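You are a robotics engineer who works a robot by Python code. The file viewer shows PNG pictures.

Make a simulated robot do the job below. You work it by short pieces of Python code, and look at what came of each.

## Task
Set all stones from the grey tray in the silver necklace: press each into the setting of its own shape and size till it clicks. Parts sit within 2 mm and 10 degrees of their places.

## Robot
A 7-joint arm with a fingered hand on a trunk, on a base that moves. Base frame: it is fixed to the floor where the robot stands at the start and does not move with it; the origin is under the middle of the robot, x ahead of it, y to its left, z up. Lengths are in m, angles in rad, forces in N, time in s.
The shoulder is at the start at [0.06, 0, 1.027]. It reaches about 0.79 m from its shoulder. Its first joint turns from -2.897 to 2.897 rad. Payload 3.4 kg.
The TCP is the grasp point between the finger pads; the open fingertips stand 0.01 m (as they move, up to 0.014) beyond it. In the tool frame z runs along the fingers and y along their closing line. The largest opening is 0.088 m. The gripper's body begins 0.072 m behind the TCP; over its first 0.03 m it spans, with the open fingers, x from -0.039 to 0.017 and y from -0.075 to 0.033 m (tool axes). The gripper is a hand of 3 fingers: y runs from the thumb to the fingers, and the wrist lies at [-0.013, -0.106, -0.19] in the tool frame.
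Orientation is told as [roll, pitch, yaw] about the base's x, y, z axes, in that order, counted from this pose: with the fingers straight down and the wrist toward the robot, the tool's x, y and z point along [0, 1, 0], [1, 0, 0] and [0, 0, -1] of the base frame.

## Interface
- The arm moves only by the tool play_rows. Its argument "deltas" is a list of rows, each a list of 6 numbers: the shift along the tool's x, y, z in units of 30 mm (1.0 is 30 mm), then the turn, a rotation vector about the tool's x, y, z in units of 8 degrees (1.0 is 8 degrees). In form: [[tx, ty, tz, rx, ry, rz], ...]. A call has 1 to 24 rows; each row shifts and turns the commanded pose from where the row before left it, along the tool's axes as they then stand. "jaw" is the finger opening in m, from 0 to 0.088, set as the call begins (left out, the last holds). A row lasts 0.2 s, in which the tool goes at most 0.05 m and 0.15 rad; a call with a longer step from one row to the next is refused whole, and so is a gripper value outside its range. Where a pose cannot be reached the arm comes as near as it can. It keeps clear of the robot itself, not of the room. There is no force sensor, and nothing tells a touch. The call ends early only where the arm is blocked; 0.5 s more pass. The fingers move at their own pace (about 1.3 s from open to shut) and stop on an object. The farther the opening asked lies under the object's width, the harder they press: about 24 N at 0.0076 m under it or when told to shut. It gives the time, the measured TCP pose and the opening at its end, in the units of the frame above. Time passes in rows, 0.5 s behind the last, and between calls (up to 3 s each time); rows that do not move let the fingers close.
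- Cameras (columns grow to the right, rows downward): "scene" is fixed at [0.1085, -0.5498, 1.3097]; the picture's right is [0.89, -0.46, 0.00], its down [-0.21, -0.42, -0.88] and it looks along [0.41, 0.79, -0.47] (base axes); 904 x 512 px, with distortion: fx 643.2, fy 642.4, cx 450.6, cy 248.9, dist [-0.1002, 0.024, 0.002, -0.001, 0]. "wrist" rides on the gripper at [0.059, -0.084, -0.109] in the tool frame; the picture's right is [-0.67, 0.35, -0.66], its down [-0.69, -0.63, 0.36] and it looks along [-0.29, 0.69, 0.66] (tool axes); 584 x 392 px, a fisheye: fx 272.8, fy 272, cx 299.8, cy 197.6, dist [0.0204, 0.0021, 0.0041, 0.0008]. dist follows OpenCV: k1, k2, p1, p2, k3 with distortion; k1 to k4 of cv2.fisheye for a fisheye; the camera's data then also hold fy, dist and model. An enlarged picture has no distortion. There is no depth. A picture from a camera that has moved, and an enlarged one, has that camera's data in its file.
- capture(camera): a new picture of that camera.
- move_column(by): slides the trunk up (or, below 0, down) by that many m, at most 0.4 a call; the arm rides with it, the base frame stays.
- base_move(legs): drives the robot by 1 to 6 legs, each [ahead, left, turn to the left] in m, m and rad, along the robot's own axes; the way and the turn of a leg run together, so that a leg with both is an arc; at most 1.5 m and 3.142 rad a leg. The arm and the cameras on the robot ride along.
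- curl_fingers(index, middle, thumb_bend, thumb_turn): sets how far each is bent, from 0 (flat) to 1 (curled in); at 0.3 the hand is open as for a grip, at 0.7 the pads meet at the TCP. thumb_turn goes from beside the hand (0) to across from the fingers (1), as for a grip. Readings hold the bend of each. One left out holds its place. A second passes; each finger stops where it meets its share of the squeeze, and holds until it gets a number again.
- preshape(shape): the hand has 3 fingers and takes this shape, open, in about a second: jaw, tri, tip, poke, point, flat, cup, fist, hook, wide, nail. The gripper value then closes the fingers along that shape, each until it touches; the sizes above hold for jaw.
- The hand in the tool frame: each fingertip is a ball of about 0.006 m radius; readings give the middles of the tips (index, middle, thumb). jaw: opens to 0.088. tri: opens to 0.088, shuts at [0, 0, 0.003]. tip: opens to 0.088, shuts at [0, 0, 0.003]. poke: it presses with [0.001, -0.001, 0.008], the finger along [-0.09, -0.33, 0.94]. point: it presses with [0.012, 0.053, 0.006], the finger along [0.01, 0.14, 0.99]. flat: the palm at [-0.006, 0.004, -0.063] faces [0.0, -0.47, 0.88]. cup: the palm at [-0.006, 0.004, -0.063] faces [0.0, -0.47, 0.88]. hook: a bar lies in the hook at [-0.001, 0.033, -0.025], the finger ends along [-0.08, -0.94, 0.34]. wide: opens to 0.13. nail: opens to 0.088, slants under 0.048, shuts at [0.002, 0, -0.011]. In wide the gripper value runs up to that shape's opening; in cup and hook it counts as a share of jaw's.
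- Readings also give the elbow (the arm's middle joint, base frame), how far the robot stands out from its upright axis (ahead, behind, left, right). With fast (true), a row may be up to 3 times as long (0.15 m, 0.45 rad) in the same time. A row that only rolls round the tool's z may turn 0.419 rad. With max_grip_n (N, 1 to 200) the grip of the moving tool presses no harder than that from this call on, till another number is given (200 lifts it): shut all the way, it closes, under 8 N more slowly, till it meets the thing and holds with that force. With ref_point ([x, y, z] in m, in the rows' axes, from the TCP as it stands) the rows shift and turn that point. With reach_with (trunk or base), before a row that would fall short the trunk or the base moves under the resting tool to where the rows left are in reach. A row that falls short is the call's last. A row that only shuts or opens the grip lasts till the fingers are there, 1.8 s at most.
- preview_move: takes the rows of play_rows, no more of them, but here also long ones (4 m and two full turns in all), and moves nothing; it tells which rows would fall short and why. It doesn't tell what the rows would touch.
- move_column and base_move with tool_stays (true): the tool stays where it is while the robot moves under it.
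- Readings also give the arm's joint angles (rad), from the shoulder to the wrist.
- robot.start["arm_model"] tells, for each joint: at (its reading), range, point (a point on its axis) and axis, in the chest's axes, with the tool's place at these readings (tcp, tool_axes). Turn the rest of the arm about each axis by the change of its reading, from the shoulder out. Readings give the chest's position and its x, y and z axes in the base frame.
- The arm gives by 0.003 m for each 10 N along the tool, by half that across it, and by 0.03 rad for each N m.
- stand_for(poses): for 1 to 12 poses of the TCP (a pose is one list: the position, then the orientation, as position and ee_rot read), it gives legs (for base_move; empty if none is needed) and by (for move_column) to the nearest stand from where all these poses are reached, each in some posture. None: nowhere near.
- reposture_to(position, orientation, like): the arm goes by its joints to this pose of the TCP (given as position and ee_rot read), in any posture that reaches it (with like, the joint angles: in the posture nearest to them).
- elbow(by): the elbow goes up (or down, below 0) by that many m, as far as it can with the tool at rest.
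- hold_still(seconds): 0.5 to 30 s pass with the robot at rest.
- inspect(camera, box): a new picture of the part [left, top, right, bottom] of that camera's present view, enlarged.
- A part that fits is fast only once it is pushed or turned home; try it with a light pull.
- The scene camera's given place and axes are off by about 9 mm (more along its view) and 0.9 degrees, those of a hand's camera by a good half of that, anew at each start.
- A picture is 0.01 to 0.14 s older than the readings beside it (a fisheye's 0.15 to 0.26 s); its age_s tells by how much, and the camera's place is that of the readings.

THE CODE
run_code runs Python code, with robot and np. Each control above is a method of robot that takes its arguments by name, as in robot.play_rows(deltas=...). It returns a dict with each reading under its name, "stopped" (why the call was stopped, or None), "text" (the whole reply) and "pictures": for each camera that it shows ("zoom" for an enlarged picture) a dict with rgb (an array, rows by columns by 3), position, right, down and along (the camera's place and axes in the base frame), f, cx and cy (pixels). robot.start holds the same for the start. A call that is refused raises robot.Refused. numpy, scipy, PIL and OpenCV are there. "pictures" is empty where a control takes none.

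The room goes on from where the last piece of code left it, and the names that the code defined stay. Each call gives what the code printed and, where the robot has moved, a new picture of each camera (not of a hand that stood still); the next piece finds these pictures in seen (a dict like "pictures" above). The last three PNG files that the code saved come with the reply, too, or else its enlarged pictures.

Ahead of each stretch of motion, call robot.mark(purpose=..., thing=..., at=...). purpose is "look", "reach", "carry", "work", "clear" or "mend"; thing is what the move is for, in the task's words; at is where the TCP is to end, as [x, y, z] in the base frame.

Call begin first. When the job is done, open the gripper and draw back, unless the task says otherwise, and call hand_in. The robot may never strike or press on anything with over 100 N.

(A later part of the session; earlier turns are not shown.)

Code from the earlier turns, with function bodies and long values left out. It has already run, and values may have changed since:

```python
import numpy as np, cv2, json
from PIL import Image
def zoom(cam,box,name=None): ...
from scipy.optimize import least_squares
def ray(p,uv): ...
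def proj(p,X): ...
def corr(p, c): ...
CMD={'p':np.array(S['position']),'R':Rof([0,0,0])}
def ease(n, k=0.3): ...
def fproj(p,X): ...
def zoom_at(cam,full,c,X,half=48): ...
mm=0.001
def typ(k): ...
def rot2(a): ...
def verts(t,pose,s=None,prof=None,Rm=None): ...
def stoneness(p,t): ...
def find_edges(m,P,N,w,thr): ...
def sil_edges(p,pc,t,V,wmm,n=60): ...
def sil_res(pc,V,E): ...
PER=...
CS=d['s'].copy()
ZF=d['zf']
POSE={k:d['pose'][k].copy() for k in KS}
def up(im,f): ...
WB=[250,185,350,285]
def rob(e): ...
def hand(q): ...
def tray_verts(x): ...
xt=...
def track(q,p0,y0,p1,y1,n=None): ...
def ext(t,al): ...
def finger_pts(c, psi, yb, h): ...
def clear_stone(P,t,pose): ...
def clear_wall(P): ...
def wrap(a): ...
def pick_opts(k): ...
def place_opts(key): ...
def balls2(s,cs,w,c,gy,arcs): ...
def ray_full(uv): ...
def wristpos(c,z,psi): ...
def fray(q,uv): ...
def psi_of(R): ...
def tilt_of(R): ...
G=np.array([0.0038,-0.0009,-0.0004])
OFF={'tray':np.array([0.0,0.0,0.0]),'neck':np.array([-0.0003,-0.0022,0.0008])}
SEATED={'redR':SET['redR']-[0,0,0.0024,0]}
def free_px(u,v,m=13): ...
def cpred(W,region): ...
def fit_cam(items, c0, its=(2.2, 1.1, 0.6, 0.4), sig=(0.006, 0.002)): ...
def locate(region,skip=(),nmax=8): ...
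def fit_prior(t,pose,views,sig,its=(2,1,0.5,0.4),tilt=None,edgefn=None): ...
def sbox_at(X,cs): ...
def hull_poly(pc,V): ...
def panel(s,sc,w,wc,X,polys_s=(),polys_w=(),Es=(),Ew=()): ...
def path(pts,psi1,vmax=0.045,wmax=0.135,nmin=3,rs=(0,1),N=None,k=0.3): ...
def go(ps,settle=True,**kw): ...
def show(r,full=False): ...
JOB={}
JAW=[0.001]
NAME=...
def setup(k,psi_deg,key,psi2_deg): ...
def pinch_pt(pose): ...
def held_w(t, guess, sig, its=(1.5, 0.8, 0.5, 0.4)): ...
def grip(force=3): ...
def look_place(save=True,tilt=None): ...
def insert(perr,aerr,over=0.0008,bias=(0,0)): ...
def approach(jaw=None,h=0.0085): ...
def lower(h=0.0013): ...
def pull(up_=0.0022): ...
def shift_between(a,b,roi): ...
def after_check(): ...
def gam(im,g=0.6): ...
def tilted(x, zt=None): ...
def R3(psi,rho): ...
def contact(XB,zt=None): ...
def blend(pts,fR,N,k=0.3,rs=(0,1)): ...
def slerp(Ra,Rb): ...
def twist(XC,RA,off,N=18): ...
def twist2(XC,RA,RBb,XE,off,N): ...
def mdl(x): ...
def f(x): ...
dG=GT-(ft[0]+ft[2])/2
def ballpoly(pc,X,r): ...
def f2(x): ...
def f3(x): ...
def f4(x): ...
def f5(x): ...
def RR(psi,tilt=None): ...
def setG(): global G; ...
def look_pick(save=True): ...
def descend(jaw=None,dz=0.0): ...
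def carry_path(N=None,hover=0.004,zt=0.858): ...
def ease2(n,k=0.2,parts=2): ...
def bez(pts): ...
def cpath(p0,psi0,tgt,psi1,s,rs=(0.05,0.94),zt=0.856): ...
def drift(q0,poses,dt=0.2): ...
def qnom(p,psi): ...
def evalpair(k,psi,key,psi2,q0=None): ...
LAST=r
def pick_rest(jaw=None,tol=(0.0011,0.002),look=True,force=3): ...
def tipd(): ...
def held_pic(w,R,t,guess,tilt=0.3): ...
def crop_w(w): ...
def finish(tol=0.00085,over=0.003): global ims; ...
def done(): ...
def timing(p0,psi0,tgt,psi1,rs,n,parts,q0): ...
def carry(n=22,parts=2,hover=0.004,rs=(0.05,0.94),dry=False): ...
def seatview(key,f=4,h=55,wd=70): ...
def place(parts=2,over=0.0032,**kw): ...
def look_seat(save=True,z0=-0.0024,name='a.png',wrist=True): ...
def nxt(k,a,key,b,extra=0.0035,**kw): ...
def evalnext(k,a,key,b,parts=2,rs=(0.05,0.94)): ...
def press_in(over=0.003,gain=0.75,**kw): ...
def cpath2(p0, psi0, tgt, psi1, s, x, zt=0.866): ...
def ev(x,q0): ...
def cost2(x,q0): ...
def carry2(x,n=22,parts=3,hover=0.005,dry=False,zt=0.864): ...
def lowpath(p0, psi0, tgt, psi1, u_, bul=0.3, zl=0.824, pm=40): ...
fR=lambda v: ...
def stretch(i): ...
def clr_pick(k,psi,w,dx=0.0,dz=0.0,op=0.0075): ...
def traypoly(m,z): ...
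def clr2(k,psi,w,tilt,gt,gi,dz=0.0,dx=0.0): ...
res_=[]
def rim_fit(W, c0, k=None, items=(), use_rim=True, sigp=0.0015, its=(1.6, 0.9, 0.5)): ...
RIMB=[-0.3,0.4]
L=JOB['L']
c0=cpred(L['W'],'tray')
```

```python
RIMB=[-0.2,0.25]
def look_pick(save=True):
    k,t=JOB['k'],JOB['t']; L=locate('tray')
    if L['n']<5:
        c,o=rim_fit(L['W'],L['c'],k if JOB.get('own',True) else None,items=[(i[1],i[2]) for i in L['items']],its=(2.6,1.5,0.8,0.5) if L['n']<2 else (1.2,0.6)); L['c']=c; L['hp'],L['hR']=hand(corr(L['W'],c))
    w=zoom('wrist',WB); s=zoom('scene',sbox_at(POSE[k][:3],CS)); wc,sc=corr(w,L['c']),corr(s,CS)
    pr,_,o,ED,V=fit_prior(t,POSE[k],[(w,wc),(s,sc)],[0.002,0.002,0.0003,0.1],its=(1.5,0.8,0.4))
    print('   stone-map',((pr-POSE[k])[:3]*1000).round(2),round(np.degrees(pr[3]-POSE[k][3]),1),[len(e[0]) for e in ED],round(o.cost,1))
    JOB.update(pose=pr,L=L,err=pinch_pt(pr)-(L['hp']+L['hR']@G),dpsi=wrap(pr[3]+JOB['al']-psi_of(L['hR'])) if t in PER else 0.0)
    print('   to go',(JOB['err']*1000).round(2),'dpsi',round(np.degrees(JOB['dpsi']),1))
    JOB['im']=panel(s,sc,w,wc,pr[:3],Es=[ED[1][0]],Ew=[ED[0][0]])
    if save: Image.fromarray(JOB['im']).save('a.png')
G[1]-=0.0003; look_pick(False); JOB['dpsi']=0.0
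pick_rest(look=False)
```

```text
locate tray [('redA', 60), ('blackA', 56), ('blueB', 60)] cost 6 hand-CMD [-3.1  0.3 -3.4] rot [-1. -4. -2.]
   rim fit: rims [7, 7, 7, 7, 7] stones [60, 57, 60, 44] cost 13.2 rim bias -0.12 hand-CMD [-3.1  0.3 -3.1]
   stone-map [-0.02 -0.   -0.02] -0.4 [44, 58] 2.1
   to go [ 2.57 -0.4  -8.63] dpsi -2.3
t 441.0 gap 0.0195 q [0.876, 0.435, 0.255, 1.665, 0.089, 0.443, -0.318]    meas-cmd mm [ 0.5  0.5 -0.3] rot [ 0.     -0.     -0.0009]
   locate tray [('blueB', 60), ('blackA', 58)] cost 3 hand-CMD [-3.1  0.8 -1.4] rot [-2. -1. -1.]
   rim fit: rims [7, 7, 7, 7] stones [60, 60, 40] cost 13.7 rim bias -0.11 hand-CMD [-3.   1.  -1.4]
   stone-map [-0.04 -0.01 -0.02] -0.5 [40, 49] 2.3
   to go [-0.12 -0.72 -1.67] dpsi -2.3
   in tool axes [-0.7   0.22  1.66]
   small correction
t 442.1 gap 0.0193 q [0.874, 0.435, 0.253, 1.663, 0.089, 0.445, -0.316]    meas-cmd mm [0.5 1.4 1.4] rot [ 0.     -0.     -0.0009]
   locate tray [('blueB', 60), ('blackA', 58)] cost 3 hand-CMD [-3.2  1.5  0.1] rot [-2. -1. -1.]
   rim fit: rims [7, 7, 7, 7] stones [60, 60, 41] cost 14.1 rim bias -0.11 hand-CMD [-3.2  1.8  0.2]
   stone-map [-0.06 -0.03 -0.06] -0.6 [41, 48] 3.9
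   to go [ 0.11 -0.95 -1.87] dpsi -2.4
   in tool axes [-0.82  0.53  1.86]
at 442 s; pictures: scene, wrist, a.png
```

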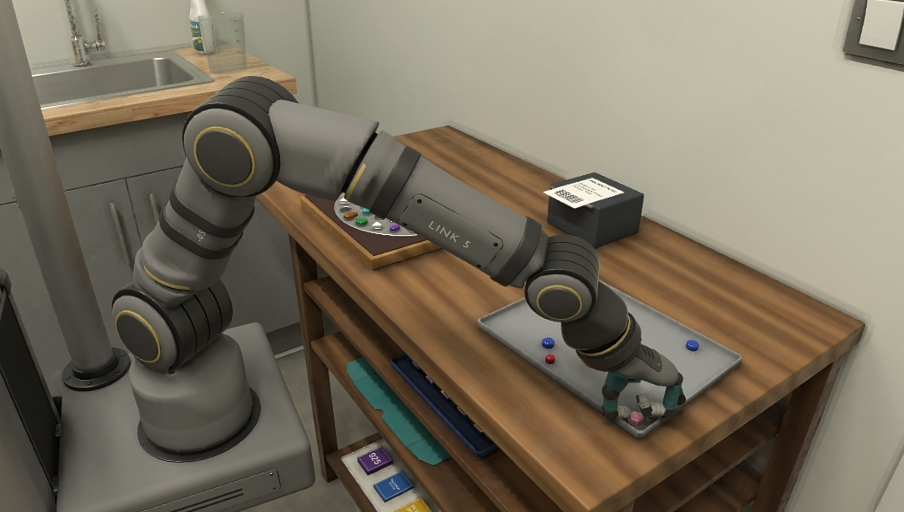

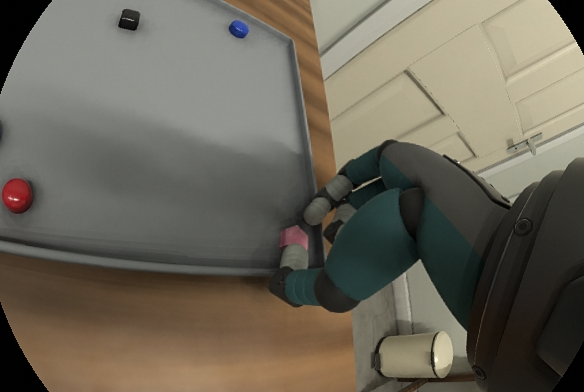

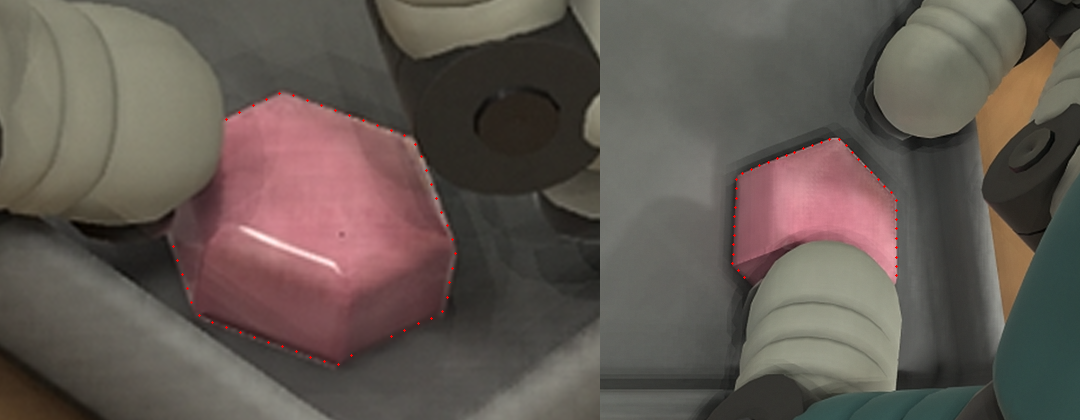

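```python
s0=zoom('scene',[565,370,715,455])
p0=CMD['p'].copy(); R=CMD['R']; robot.mark(purpose='mend',thing=NAME['pink'],at=(p0+[0,0,0.003]).tolist())
go([(p0+[0,0.0006,0.003],R)]); look_pick(False); print((JOB['err']@JOB['L']['hR']*1000).round(2))
s=zoom('scene',[565,370,715,455]); w=zoom('wrist',[245,170,365,310])
Image.fromarray(np.vstack([gam(up(s0['rgb'],2),0.7)[250:850,350:1550],gam(up(s['rgb'],2),0.7)[250:850,350:1550]])).save('a.png'); Image.fromarray(gam(w['rgb'],0.6)).save('b.png')
```

```text
t 443.2 gap 0.0201 q [0.874, 0.433, 0.253, 1.663, 0.089, 0.447, -0.314]    meas-cmd mm [-0.3  1.7 -1.8] rot [ 0.     -0.     -0.0009]
   locate tray [('redA', 60), ('blueB', 60), ('blackA', 56)] cost 5 hand-CMD [-2.3  1.3 -2.9] rot [ 0. -4. -2.]
   rim fit: rims [7, 7, 7, 7, 7] stones [60, 60, 57, 42] cost 15.0 rim bias -0.11 hand-CMD [-2.2  1.2 -2.4]
   stone-map [-0.14  0.03  0.02] -1.0 [42, 51] 6.0
   to go [-0.92 -0.88 -2.27] dpsi -2.9
[-1.18 -0.43  2.28]
at 443 s; pictures: scene, wrist, a.png, b.png
```

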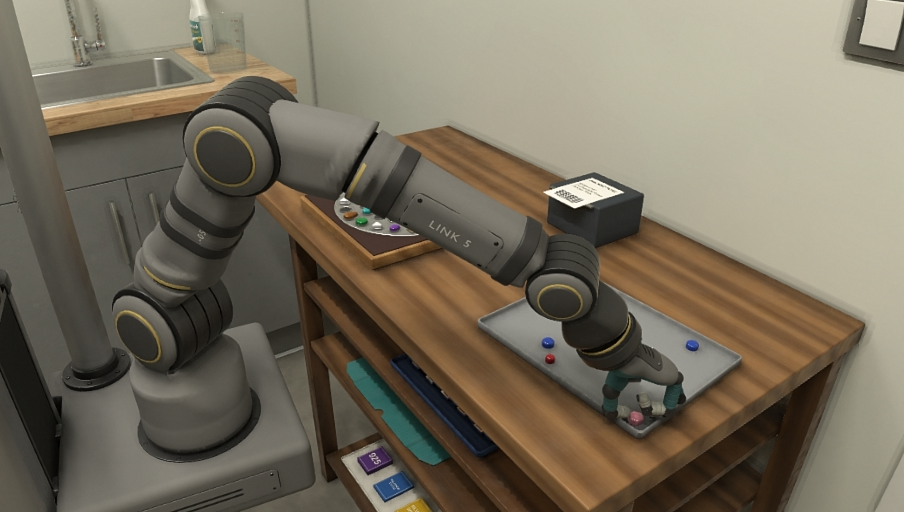

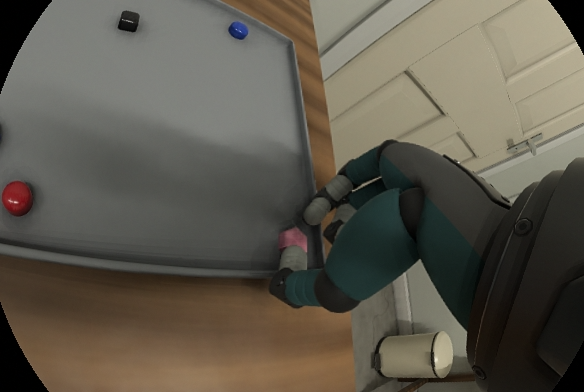

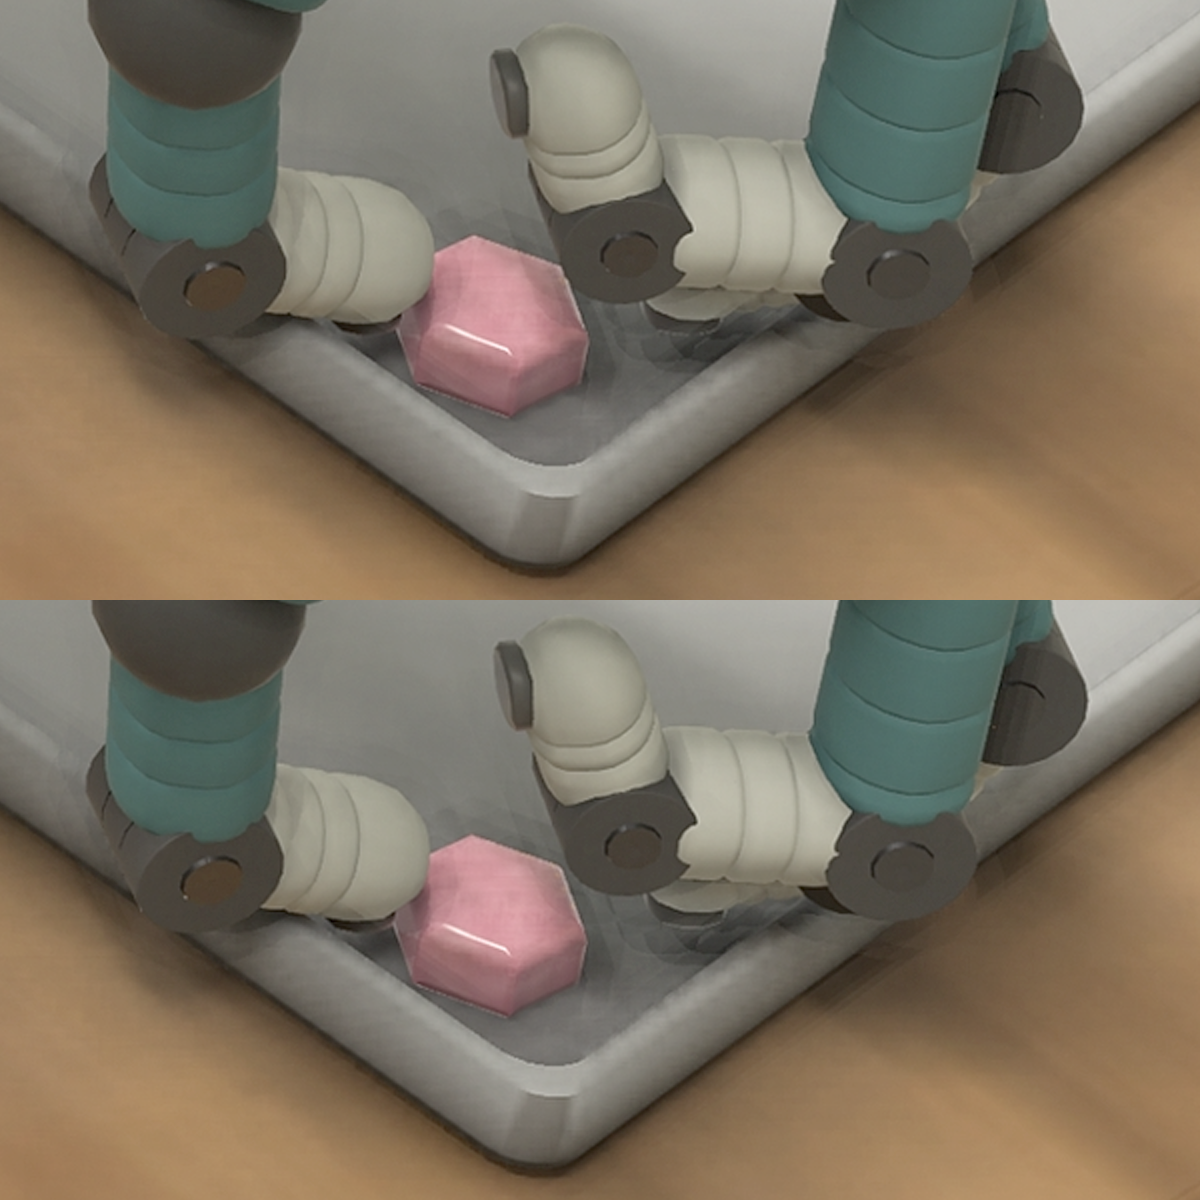

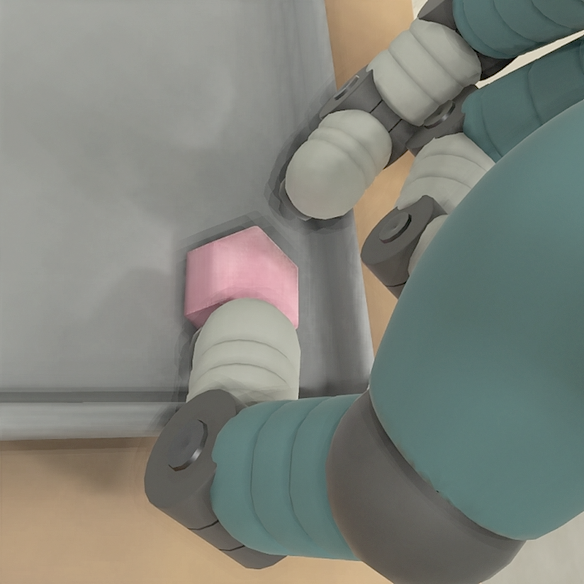

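```python
L=JOB['L']; hp,hR=L['hp'],L['hR']; sc,wc=corr(s,CS),corr(w,L['c'])
S2=lambda u,v:np.array([(u+350)/2,(v-600+250)/2])
def fk_(x):
    c=x[:3]*mm; ax=np.array([1,x[4],x[5]]); ax/=np.linalg.norm(ax)
    return np.r_[(proj(sc,hp+hR@(c-ax*x[3]*mm))[0]-S2(213,882))/1.0,(proj(wc,hp+hR@(c+ax*x[3]*mm))[0]-[186,443])/2.0,(x[3]-7.3)/0.7,(x[4]+0.1)/0.07,x[5]/0.07]
o=least_squares(fk_,[2,-31,-12,7,0,0]); print('thumb knuckle',o.x.round(2),o.cost); TK=o.x
def ball(us,uw):
    o=least_squares(lambda x:np.r_[(proj(sc,hp+hR@(x*mm))[0]-us)/1.0,(proj(wc,hp+hR@(x*mm))[0]-uw)/2],[4,0,-10]); return o.x.round(1),round(o.cost,1)
print('thumb ball',ball(S2(366,848),[246,346]))
for nm,uv in (('index ball',[322,183]),('index DIP pin',[347,92])):
    d=ray(wc,np.array(uv,float)); d=d[1] if isinstance(d,tuple) else d; dt=np.array(d).ravel()@hR; c=(wc['position']-hp)@hR
    print(nm,[((c+dt*(x_*mm-c[0])/dt[0])*1000).round(1) for x_ in ((4,5,6) if 'ball' in nm else (10,11,12,13))])
print(LAST['fingertips'],dG)
print('hand over floor',(hp[2]-ZF)*1000,'knuckle centre over floor',((hp+hR@(TK[:3]*mm))[2]-ZF)*1000)
```

```text
thumb knuckle [  0.51 -32.33 -15.48   7.32  -0.06  -0.02] 0.19478731786924613
thumb ball (array([  3.1, -14.1, -10.1]), np.float64(0.0))
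index ball [array([  4. ,  14.5, -11.7]), array([  5. ,  12.7, -13.5]), array([  6. ,  10.9, -15.3])]
index DIP pin [array([ 10. ,  25.3, -17.7]), array([ 11. ,  23. , -19.6]), array([ 12. ,  20.8, -21.5]), array([ 13. ,  18.6, -23.3])]
[[0.0019, 0.0156, -0.0099], [-0.008, -0.0027, -0.0396], [0.0025, -0.0177, -0.011]] [0.0023 0.0012 0.0014]
hand over floor 1.7319701547482413 knuckle centre over floor 17.728566007411573
at 443 s; pictures: none, as the robot has not moved
```

```python
TILT=0.08; R0c=CMD['R']; R=RR(psi_of(R0c)-np.radians(1.0)); p0=CMD['p'].copy(); e_=R0c[:,1]*[1,1,0]
tg=p0+e_*0.0005+[0,0,-0.0013]; robot.mark(purpose='reach',thing=NAME['pink'],at=tg.tolist())
go([(p0+e_*0.0004+[0,0,-0.0004],RR(psi_of(R),0.06)),(tg,R)])
look_pick(False); L=JOB['L']; g=(JOB['pose'][:3]-L['hp'])@L['hR']; print('stone in hand',(g*1000).round(2))
if g[2]<0.0009:
    grip(); print(tipd())
s=zoom('scene',[565,370,715,455]); w=zoom('wrist',WB)
Image.fromarray(np.hstack([gam(up(s['rgb'],2),0.7)[250:834,350:1250],gam(w['rgb'],0.7)])).save('a.png')
```

```text
t 444.7 gap 0.0193 q [0.826, 0.466, 0.209, 1.592, 0.049, 0.536, -0.251]    meas-cmd mm [0.1 1.  0. ] rot [ 0.002  -0.002   0.0016]
   locate tray [('redA', 60), ('blueB', 60), ('blackA', 59)] cost 5 hand-CMD [-1.8  1.1 -1.2] rot [ 1. -8. -1.]
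   rim fit: rims [7, 7, 7, 7] stones [60, 60, 60, 41] cost 14.7 rim bias -0.15 hand-CMD [-1.7  1.  -0.9]
   stone-map [-0.13  0.02  0.  ] -0.1 [40, 49] 6.3
   to go [-1.99 -0.51 -2.47] dpsi -1.1
stone in hand [ 2.17 -2.13  2.03]
at 445 s; pictures: scene, wrist, a.png
```

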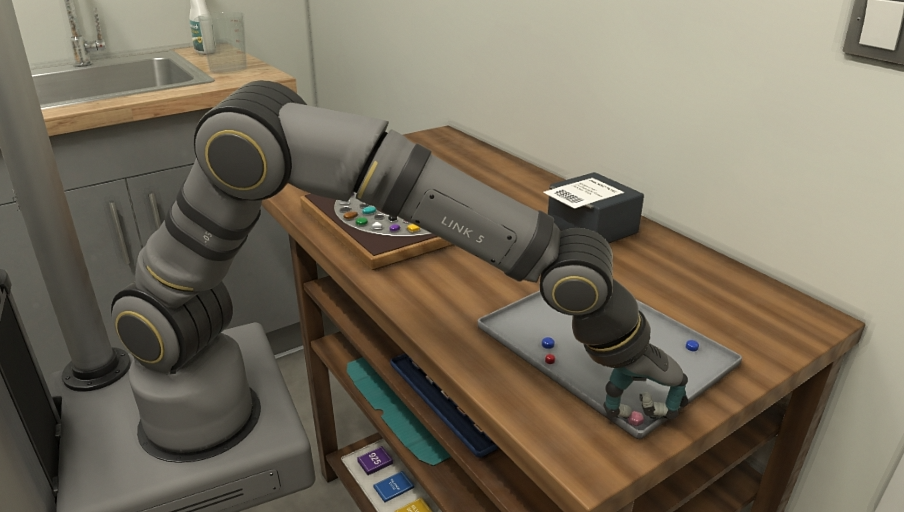

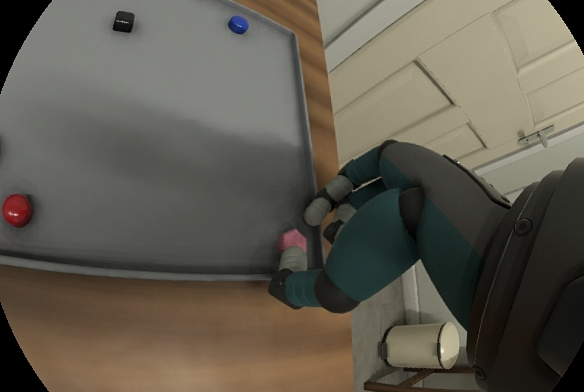

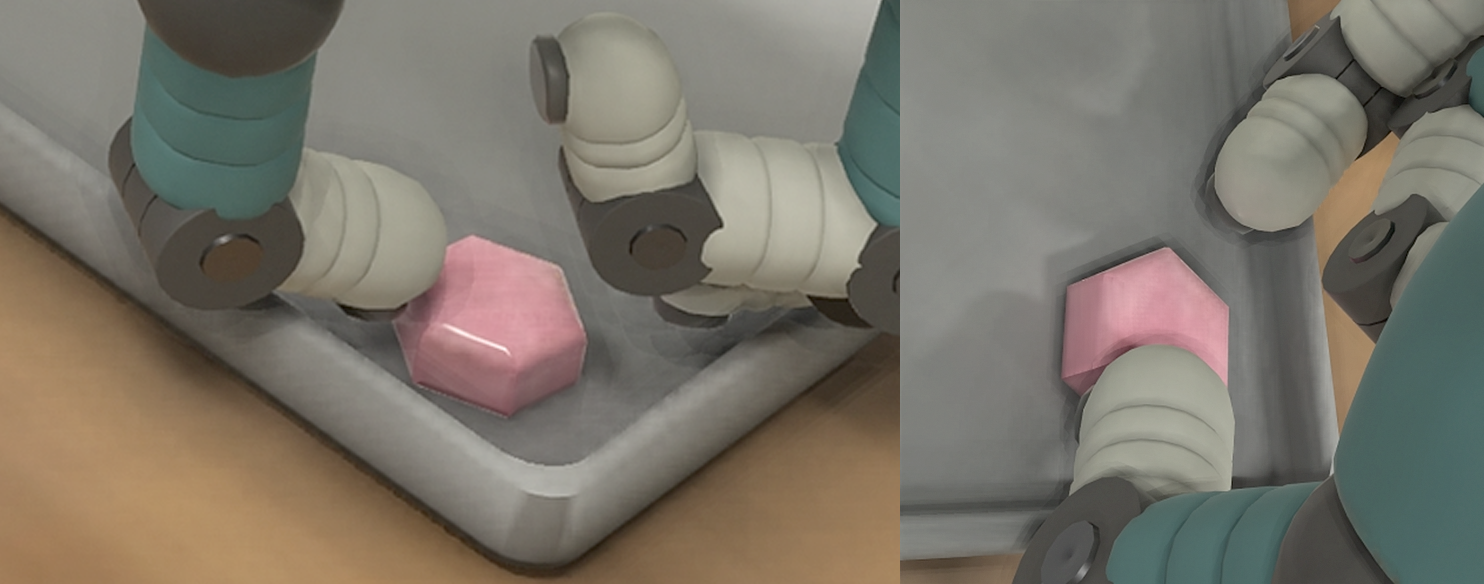

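```python
TILT=0.02; R0c=CMD['R']; R=RR(psi_of(R0c)); p0=CMD['p'].copy(); tg=p0-e_*0.001+[0,0,0.0007]
robot.mark(purpose='mend',thing=NAME['pink'],at=tg.tolist())
go([(tg,R)]); look_pick(False); L=JOB['L']; g=(JOB['pose'][:3]-L['hp'])@L['hR']; print('stone in hand',(g*1000).round(2))
grip(); print(tipd()); JOB['own']=False; look_pick(False); L=JOB['L']; g=(JOB['pose'][:3]-L['hp'])@L['hR']; print('stone in hand',(g*1000).round(2))
s=zoom('scene',[565,370,715,455]); w=zoom('wrist',WB)
Image.fromarray(np.hstack([gam(up(s['rgb'],2),0.7)[250:834,350:1250],gam(w['rgb'],0.7)])).save('a.png')
```

```text
t 445.9 gap 0.0201 q [0.857, 0.435, 0.236, 1.66, 0.08, 0.452, -0.29]    meas-cmd mm [-0.6  1.4 -0.7] rot [0.001  0.005  0.0026]
   locate tray [('blackA', 56), ('blueB', 60)] cost 3 hand-CMD [-2.4  1.6 -2.1] rot [-0.  3. -0.]
   rim fit: rims [7, 7, 7, 7] stones [60, 60, 42] cost 13.5 rim bias -0.12 hand-CMD [-2.4  1.5 -2.1]
   stone-map [-0.02 -0.16 -0.23] -1.1 [42, 51] 7.8
   to go [-0.2  -1.53 -2.2 ] dpsi -2.1
stone in hand [ 2.03 -0.22  1.64]
t 446.8 gap 0.0096 q [0.859, 0.435, 0.236, 1.66, 0.08, 0.45, -0.29]    meas-cmd mm [-1.1  0.7 -1.2] rot [0.003  0.003  0.0016]
   before [ 2.03 -0.22  1.64] -2.1 gripped [3.22 1.02 1.56] 0.5 35 1.4
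23.2
   locate tray [('blackA', 55), ('blueB', 60)] cost 3 hand-CMD [-2.4  0.5 -1.8] rot [-1.  2. -1.]
   rim fit: rims [7, 7, 7, 7] stones [60, 60] cost 12.2 rim bias -0.1 hand-CMD [-2.4  0.7 -1.7]
   stone-map [-0.02 -0.65  0.17] 2.4 [13, 39] 2.1
   to go [-0.27 -1.21 -2.2 ] dpsi 1.6
stone in hand [ 2.29 -0.42  1.65]
at 447 s; pictures: scene, wrist, a.png
```

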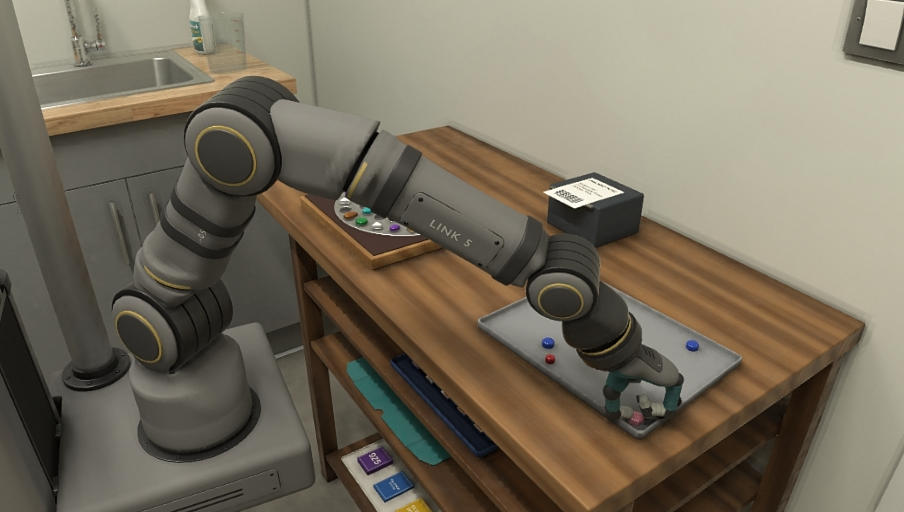

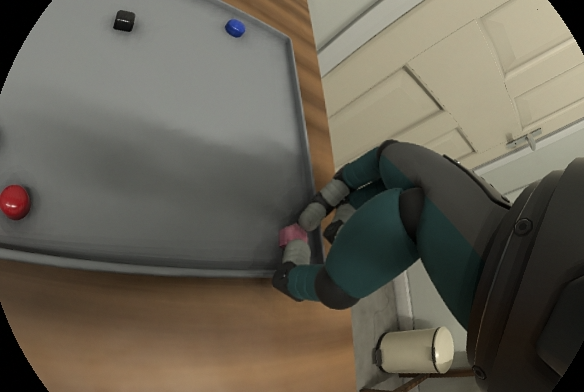

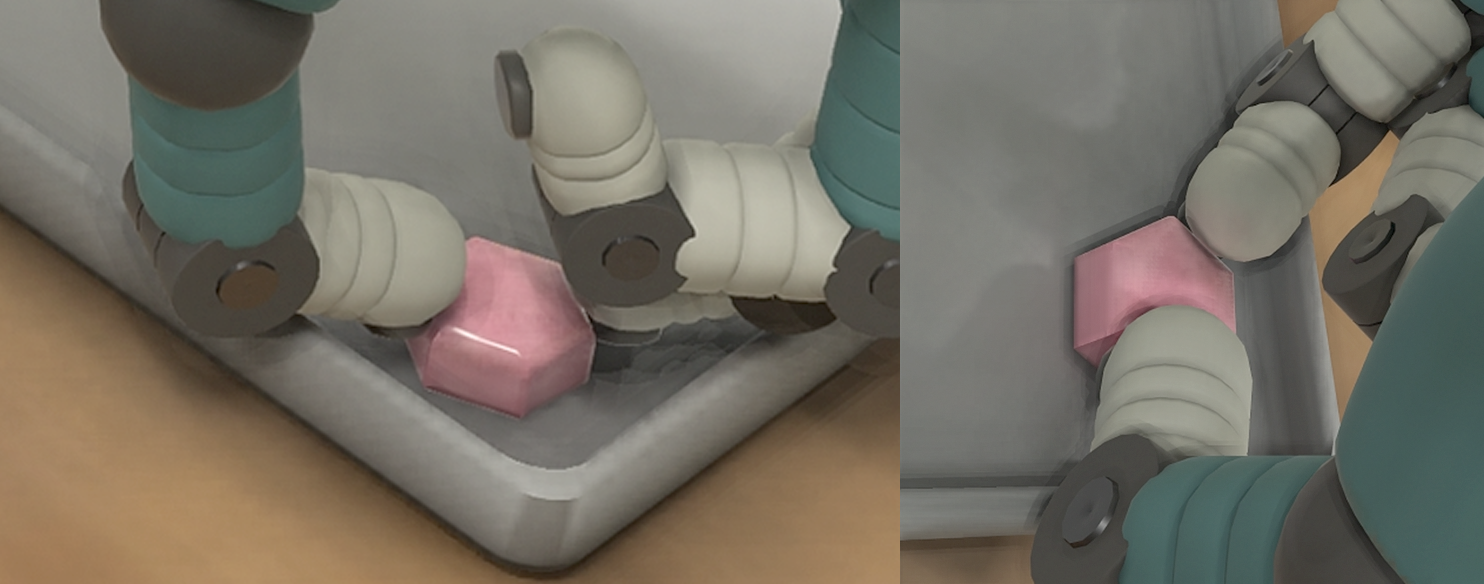

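```python
p0=CMD['p'].copy(); R=CMD['R']; dv=np.array([np.cos(0.8),np.sin(0.8),0])*0.028; tg=p0+dv+[0,0,0.0008]
robot.mark(purpose='carry',thing=NAME['pink'],at=tg.tolist())
go([(p0+dv*t_+[0,0,0.0008*min(1,t_*4)],R) for t_ in ease(8,0.3)]); print(tipd())
POSE['pinkB']=JOB['pose']+np.r_[dv,0]; POSE['pinkB'][2]=ZF; OFF['tray']=np.array([-2.2,0.8,-2.6])*mm
look_pick(True); L=JOB['L']; g=(JOB['pose'][:3]-L['hp'])@L['hR']; print('stone in hand',(g*1000).round(2))
```

```text
t 449.7 gap 0.0014 q [0.754, 0.442, 0.19, 1.641, 0.028, 0.45, -0.182]    meas-cmd mm [-0.9  2.2 -1.3] rot [0.003  0.003  0.0016]
11.0
   locate tray [('redA', 52), ('blackA', 47), ('blueB', 60)] cost 5 hand-CMD [-1.8  1.7 -1.9] rot [ 1. -1.  0.]
   rim fit: rims [7, 7, 7, 7, 7, 7, 7, 7, 7] stones [54, 56, 60] cost 15.5 rim bias -0.02 hand-CMD [-1.7  1.7 -1.9]
   stone-map [-1.35 -2.79 -0.21] 4.8 [19, 43] 2.8
   to go [-2.22 -5.02 -3.17] dpsi 6.2
stone in hand [-1.99 -0.53  2.61]
at 450 s; pictures: scene, wrist, a.png
```

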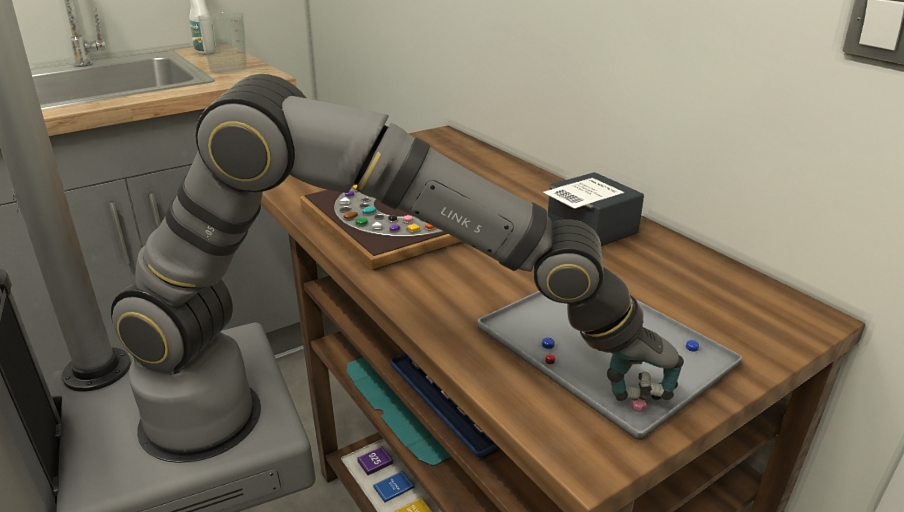

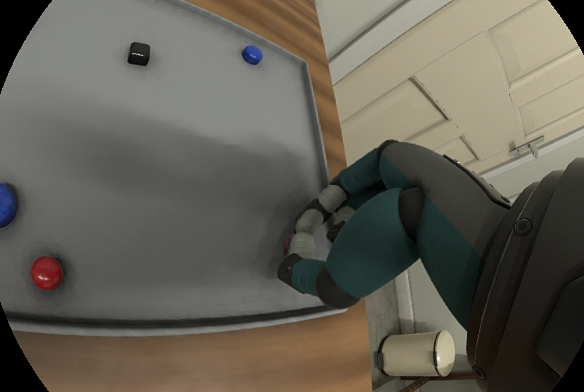

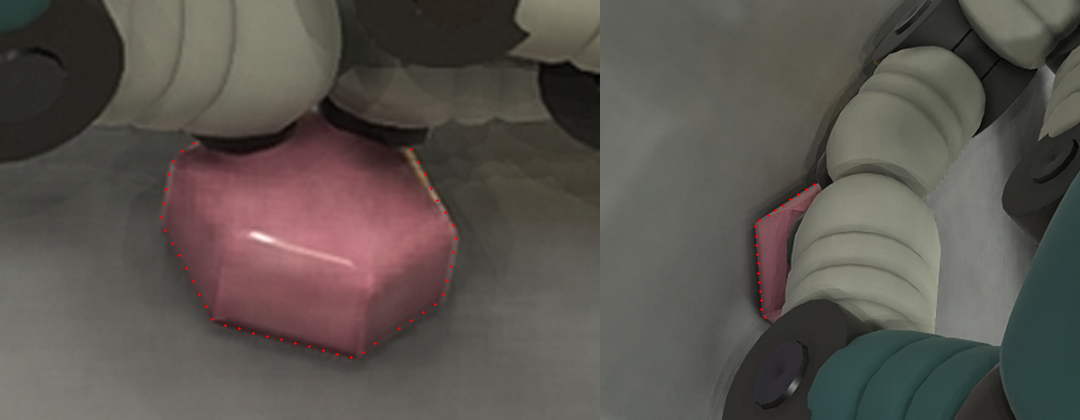

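```python
POSE['pinkB']=JOB['pose'].copy(); POSE['pinkB'][2]=ZF; print(POSE['pinkB'],np.degrees(POSE['pinkB'][3]))
l=(POSE['pinkB'][:2]-xt[:2])@rot2(xt[2]); print('to outer walls',(l+xt[3:5])*1000)
for o in pick_opts('pinkB'): print(np.degrees(o['psi']).round(),round(o['wall']*1000,1))
```

```text
[ 0.5431 -0.1551  0.8033  0.1848] 10.586027267347344
to outer walls [39.7717 33.4029]
41.0 2.5
-79.0 1.0
-19.0 2.9
at 450 s; pictures: none, as the robot has not moved
```

```python
L=JOB['L']; GX,GZ=3.6,-0.8; TILT=-0.02; setup('pinkB',-19,'pinkL',97.5); setG()
R=RR(JOB['psi']); OFF['tray']=np.array([-1.8,1.4,-2.3])*mm; fin=pinch_pt(POSE['pinkB'])-R@G-OFF['tray']; p0=CMD['p'].copy(); R0c=CMD['R']
robot.mark(purpose='mend',thing=NAME['pink'],at=fin.tolist()); up1=np.r_[fin[:2],p0[2]+0.002]
ps=[(p0+[0,0,0.0015],R0c),(p0*0.7+up1*0.3+[0,0,0.0017],slerp(R0c,R)(0.35)),(p0*0.25+up1*0.75+[0,0,0.001],slerp(R0c,R)(0.75)),(up1,R)]
go(ps,jaw=0.0195); JAW[0]=0.0195
JOB['own']=False; look_pick(False)
if np.linalg.norm(JOB['err'][:2])<0.002: pick_rest(look=False)
else: Image.fromarray(JOB['im']).save('a.png')
```

```text
pinkB -> pinkL psi [-19.4  97.5] w 15.5 wall 2.9 tray nbrs []
t 451.4 gap 0.02 q [0.909, 0.452, 0.332, 1.658, 0.131, 0.419, -0.419]    meas-cmd mm [ 0.9  2.  -2.6] rot [0.003  0.001  0.0008]
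   locate tray [('redA', 58), ('blackA', 52), ('blueB', 60)] cost 4 hand-CMD [-1.8  0.8 -3.5] rot [ 2. -3. -1.]
   rim fit: rims [7, 7, 7, 7, 7, 7] stones [58, 57, 60] cost 14.1 rim bias -0.09 hand-CMD [-1.8  0.8 -3.6]
   stone-map [-0.03 -0.07 -0.33] 0.0 [43, 46] 2.2
   to go [-0.03  0.48 -3.83] dpsi 0.1
t 452.9 gap 0.02 q [0.911, 0.456, 0.332, 1.663, 0.133, 0.412, -0.421]    meas-cmd mm [-0.2  0.4 -1.4] rot [0.003  0.001  0.0008]
   locate tray [('redA', 60), ('blackA', 55), ('blueB', 60)] cost 4 hand-CMD [-2.2  0.4 -2.7] rot [ 2. -3. -2.]
   rim fit: rims [7, 7, 7, 7, 7, 7] stones [60, 57, 60] cost 14.5 rim bias -0.09 hand-CMD [-2.2  0.4 -2.7]
   stone-map [-0.01 -0.09 -0.31] -0.3 [45, 44] 2.1
   to go [ 0.38  0.43 -0.89] dpsi -0.2
   in tool axes [0.53 0.2  0.9 ]
   small correction
t 454.0 gap 0.02 q [0.909, 0.456, 0.332, 1.667, 0.131, 0.407, -0.419]    meas-cmd mm [-0.9  0.3 -2. ] rot [0.003  0.001  0.0008]
   locate tray [('redA', 59), ('blackA', 53), ('blueB', 60)] cost 4 hand-CMD [-2.2  1.  -3.1] rot [ 2. -3. -1.]
   rim fit: rims [7, 7, 7, 7, 7, 7] stones [59, 57, 60] cost 14.4 rim bias -0.07 hand-CMD [-2.2  1.  -3.1]
   stone-map [-0.02 -0.08 -0.29] -0.2 [44, 45] 2.7
   to go [ 0.13 -0.49  0.32] dpsi -0.2
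   in tool axes [-0.42  0.29 -0.31]
t 455.3 gap 0.0105 q [0.909, 0.456, 0.332, 1.667, 0.131, 0.408, -0.419]    meas-cmd mm [-0.9  0.3 -1.6] rot [0.003  0.001  0.0008]
   before [ 3.18 -0.16 -1.11] -0.2 gripped [ 3.86 -0.69 -1.12] 1.0 36 0.9
   tips 24.1
at 455 s; pictures: scene, wrist, a.png
```

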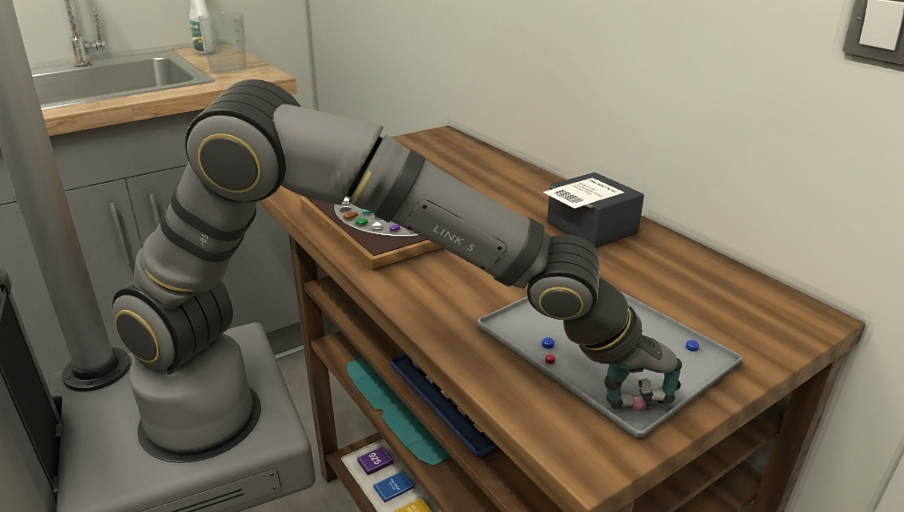

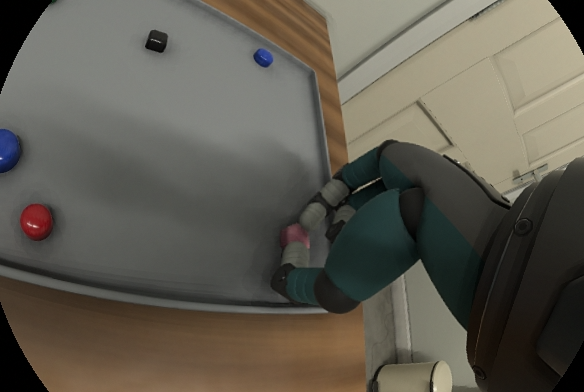

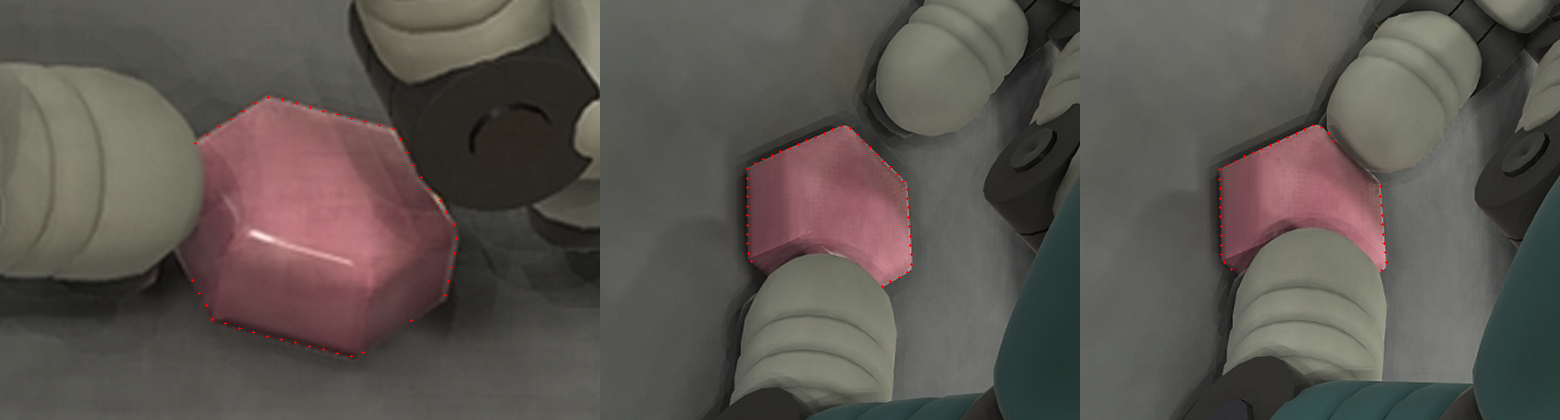

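```python
OFF['neck']=np.array([0.0,-0.4,-0.2])*mm
for p2 in (97.5,37.5):
    JOB['psi2']=np.radians(p2); carry(dry=True); carry(dry=True,parts=3); carry(dry=True,rs=(0.05,0.6))
print([(round(np.degrees(o['psi'])),{j:round(v*1000,1) for j,v in o['cl'].items() if j in SEATED and v<0.004}) for o in place_opts('pinkL')])
for key,ps_ in (('pinkR',37.5),('whiteR',67.5),('purpleL',97.5),('purpleR',97.5),('greenR',60),('yellowL',97.5)):
    o=min(place_opts(key),key=lambda o:abs(np.degrees(o['psi'])-ps_)); order=list(SEATED); print(key,{j:round(v*1000,1) for j,v in o['cl'].items() if j in order[:order.index(key)] and v<0.004})
Image.fromarray(np.zeros((8,8,3),np.uint8)).save('a.png')
```

```text
model down 0.004 end [-0.039  0.094 -0.083] dq 0.1 margin 0.54 qend [-0.02  0.75  0.88  1.34  0.02  0.9  -1.07]
   model down 0.003 end [-0.025  0.061 -0.053] dq 0.06 margin 0.54 qend [-0.02  0.75  0.87  1.34  0.03  0.9  -1.08]
   model down 0.031 end [-0.09   0.035  0.01 ] dq 0.11 margin 0.72 qend [-0.02  0.75  0.88  1.34  0.02  0.9  -1.07]
   model down 0.014 end [ 0.022  0.113 -0.084] dq 0.11 margin 0.41 qend [-0.1   0.45  0.83  1.72 -0.82  0.55  0.71]
   model down 0.008 end [ 0.012  0.076 -0.056] dq 0.07 margin 0.41 qend [-0.11  0.44  0.82  1.72 -0.81  0.55  0.7 ]
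   model down 0.013 end [-0.018  0.085 -0.064] dq 0.14 margin 0.47 qend [-0.22  0.4   0.67  1.72 -0.69  0.51  0.63]
[(37, {}), (97, {'yellowL': np.float64(1.8)}), (-83, {'yellowL': np.float64(0.4)}), (-23, {'purpleL': np.float64(0.8)})]
pinkR {}
whiteR {}
purpleL {}
purpleR {}
greenR {'teal': np.float64(2.7)}
yellowL {}
at 455 s; pictures: a.png
```

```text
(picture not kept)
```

```python
JOB['psi2']=np.radians(37.5); OFF['neck']=np.array([-1.0,-0.4,-0.2])*mm
print(place(n=23))
```

```text
model down 0.012 end [ 0.02   0.108 -0.079] dq 0.1 margin 0.42 qend [-0.11  0.45  0.83  1.72 -0.82  0.55  0.7 ]
t 460.5 gap 0.0105 q [0.581, -0.093, 0.738, 2.135, 0.279, 0.424, -0.293]    meas-cmd mm [ 0.5  1.2 -1.2] rot [ 0.002  -0.003   0.0017]
t 465.8 gap 0.0105 q [-0.133, 0.433, 0.785, 1.719, -0.777, 0.532, 0.675]    meas-cmd mm [-0.6  2.7 -1.7] rot [ 0.002 -0.005  0.005]
   held [ 3.84 -0.76 -1.16] [ 0.01 -0.01 -0.  ]
   held [ 3.71 -1.14 -1.28] [ 0.  -0.1 -0. ]
   held [ 3.42 -0.93 -0.97] [-0.   -0.14 -0.  ]
   locate neck [('yellowL', 31), ('purpleL', 33), ('orangeL', 31), ('blueL', 60), ('greenL', 56)] cost 18 hand-CMD [-0.6 -0.3 -0.3] rot [ 5. -4.  7.]
   stone-setting [ 0.93 -0.33  4.5 ] ang 1.3 tilt [-0.082 -0.12 ] held [ 3.21 -0.47 -0.57] was [ 3.86 -0.69 -1.12] [36, 34] 2.7
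t 467.6 gap 0.0105 q [-0.157, 0.424, 0.759, 1.731, -0.798, 0.531, 0.728]    meas-cmd mm [-0.3  1.1 -0.4] rot [ 0.001  -0.007   0.0008]
   locate neck [('yellowL', 31), ('purpleL', 33), ('orangeL', 31), ('blueL', 60), ('greenL', 55)] cost 18 hand-CMD [-0.6 -1.9 -0.2] rot [ 4. -4.  3.]
   stone-setting [ 0.01 -1.59  1.36] ang -0.3 tilt [-0.091 -0.115] held [ 3.19 -0.49 -0.53] was [ 3.21 -0.47 -0.57] [33, 33] 2.6
False
at 468 s; pictures: scene, wrist, b.png, a.png
```

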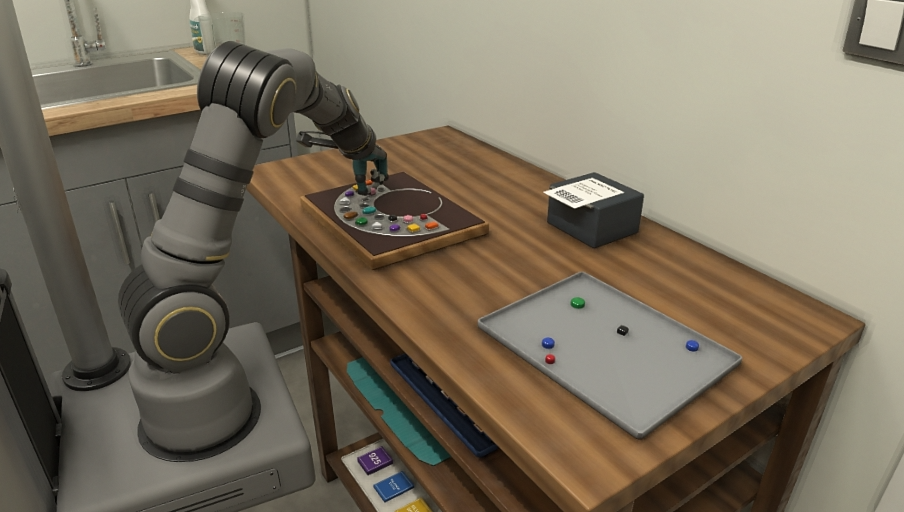

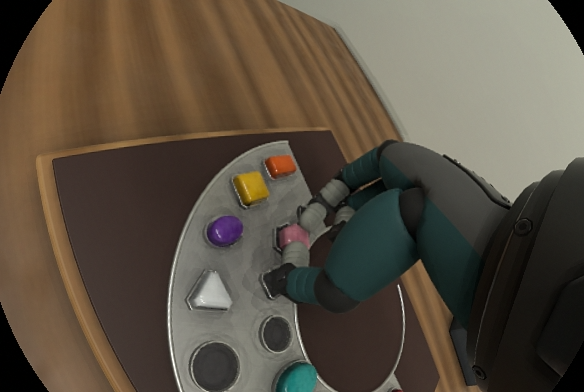

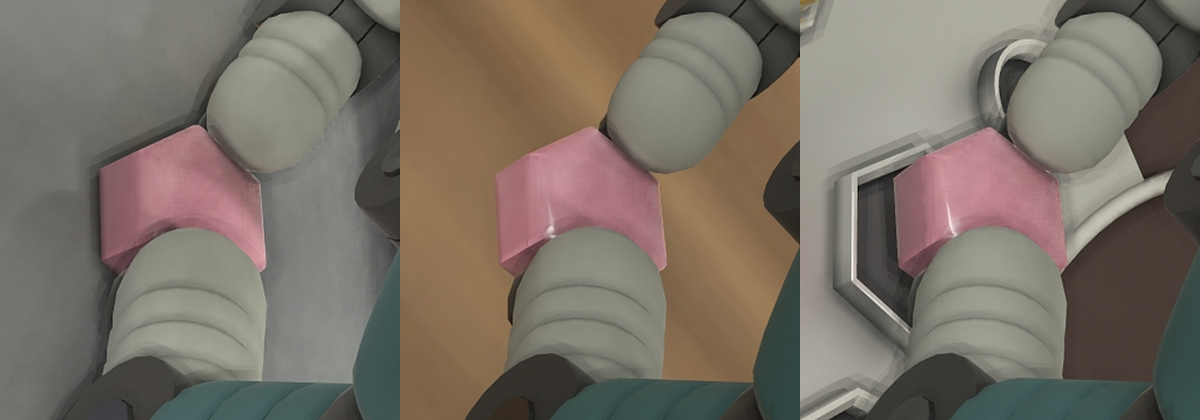

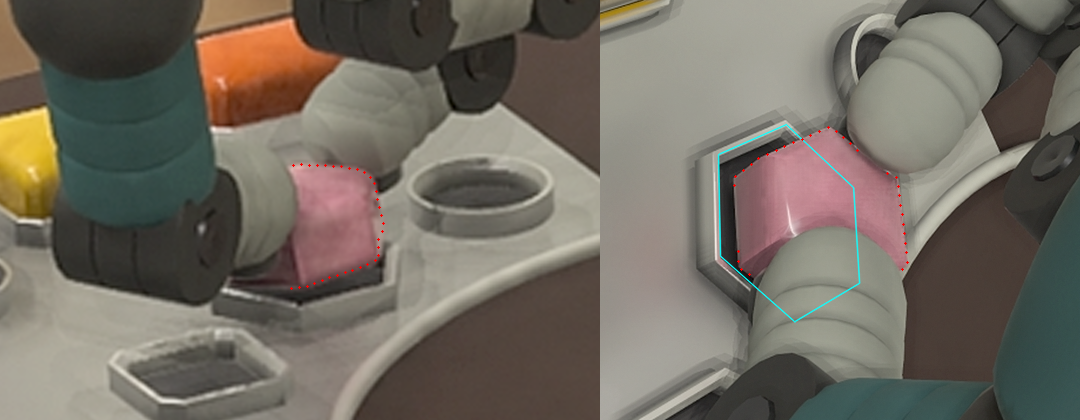

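```python
import inspect
robot.mark(purpose='carry',thing=NAME[JOB['t']],at=(CMD['p']-JOB['perr']*[1,1,0]).tolist())
lower(); Image.fromarray(gam(JOB['im'],0.8)).save('a.png'); print(tipd())
```

```text
t 468.9 gap 0.0105 q [-0.164, 0.428, 0.757, 1.724, -0.801, 0.534, 0.73]    meas-cmd mm [-0.8  0.3  0.8] rot [ 0.001  -0.007   0.0008]
   locate neck [('yellowL', 31), ('purpleL', 33), ('orangeL', 31), ('blueL', 59), ('greenL', 59)] cost 19 hand-CMD [-0.4 -1.8  0.2] rot [ 4. -4.  4.]
   stone-setting [0.11 0.12 1.73] ang -0.3 tilt [-0.089 -0.116] held [ 3.22 -0.54 -0.61] was [ 3.19 -0.49 -0.53] [32, 33] 2.9
24.1
at 469 s; pictures: scene, wrist, a.png
```

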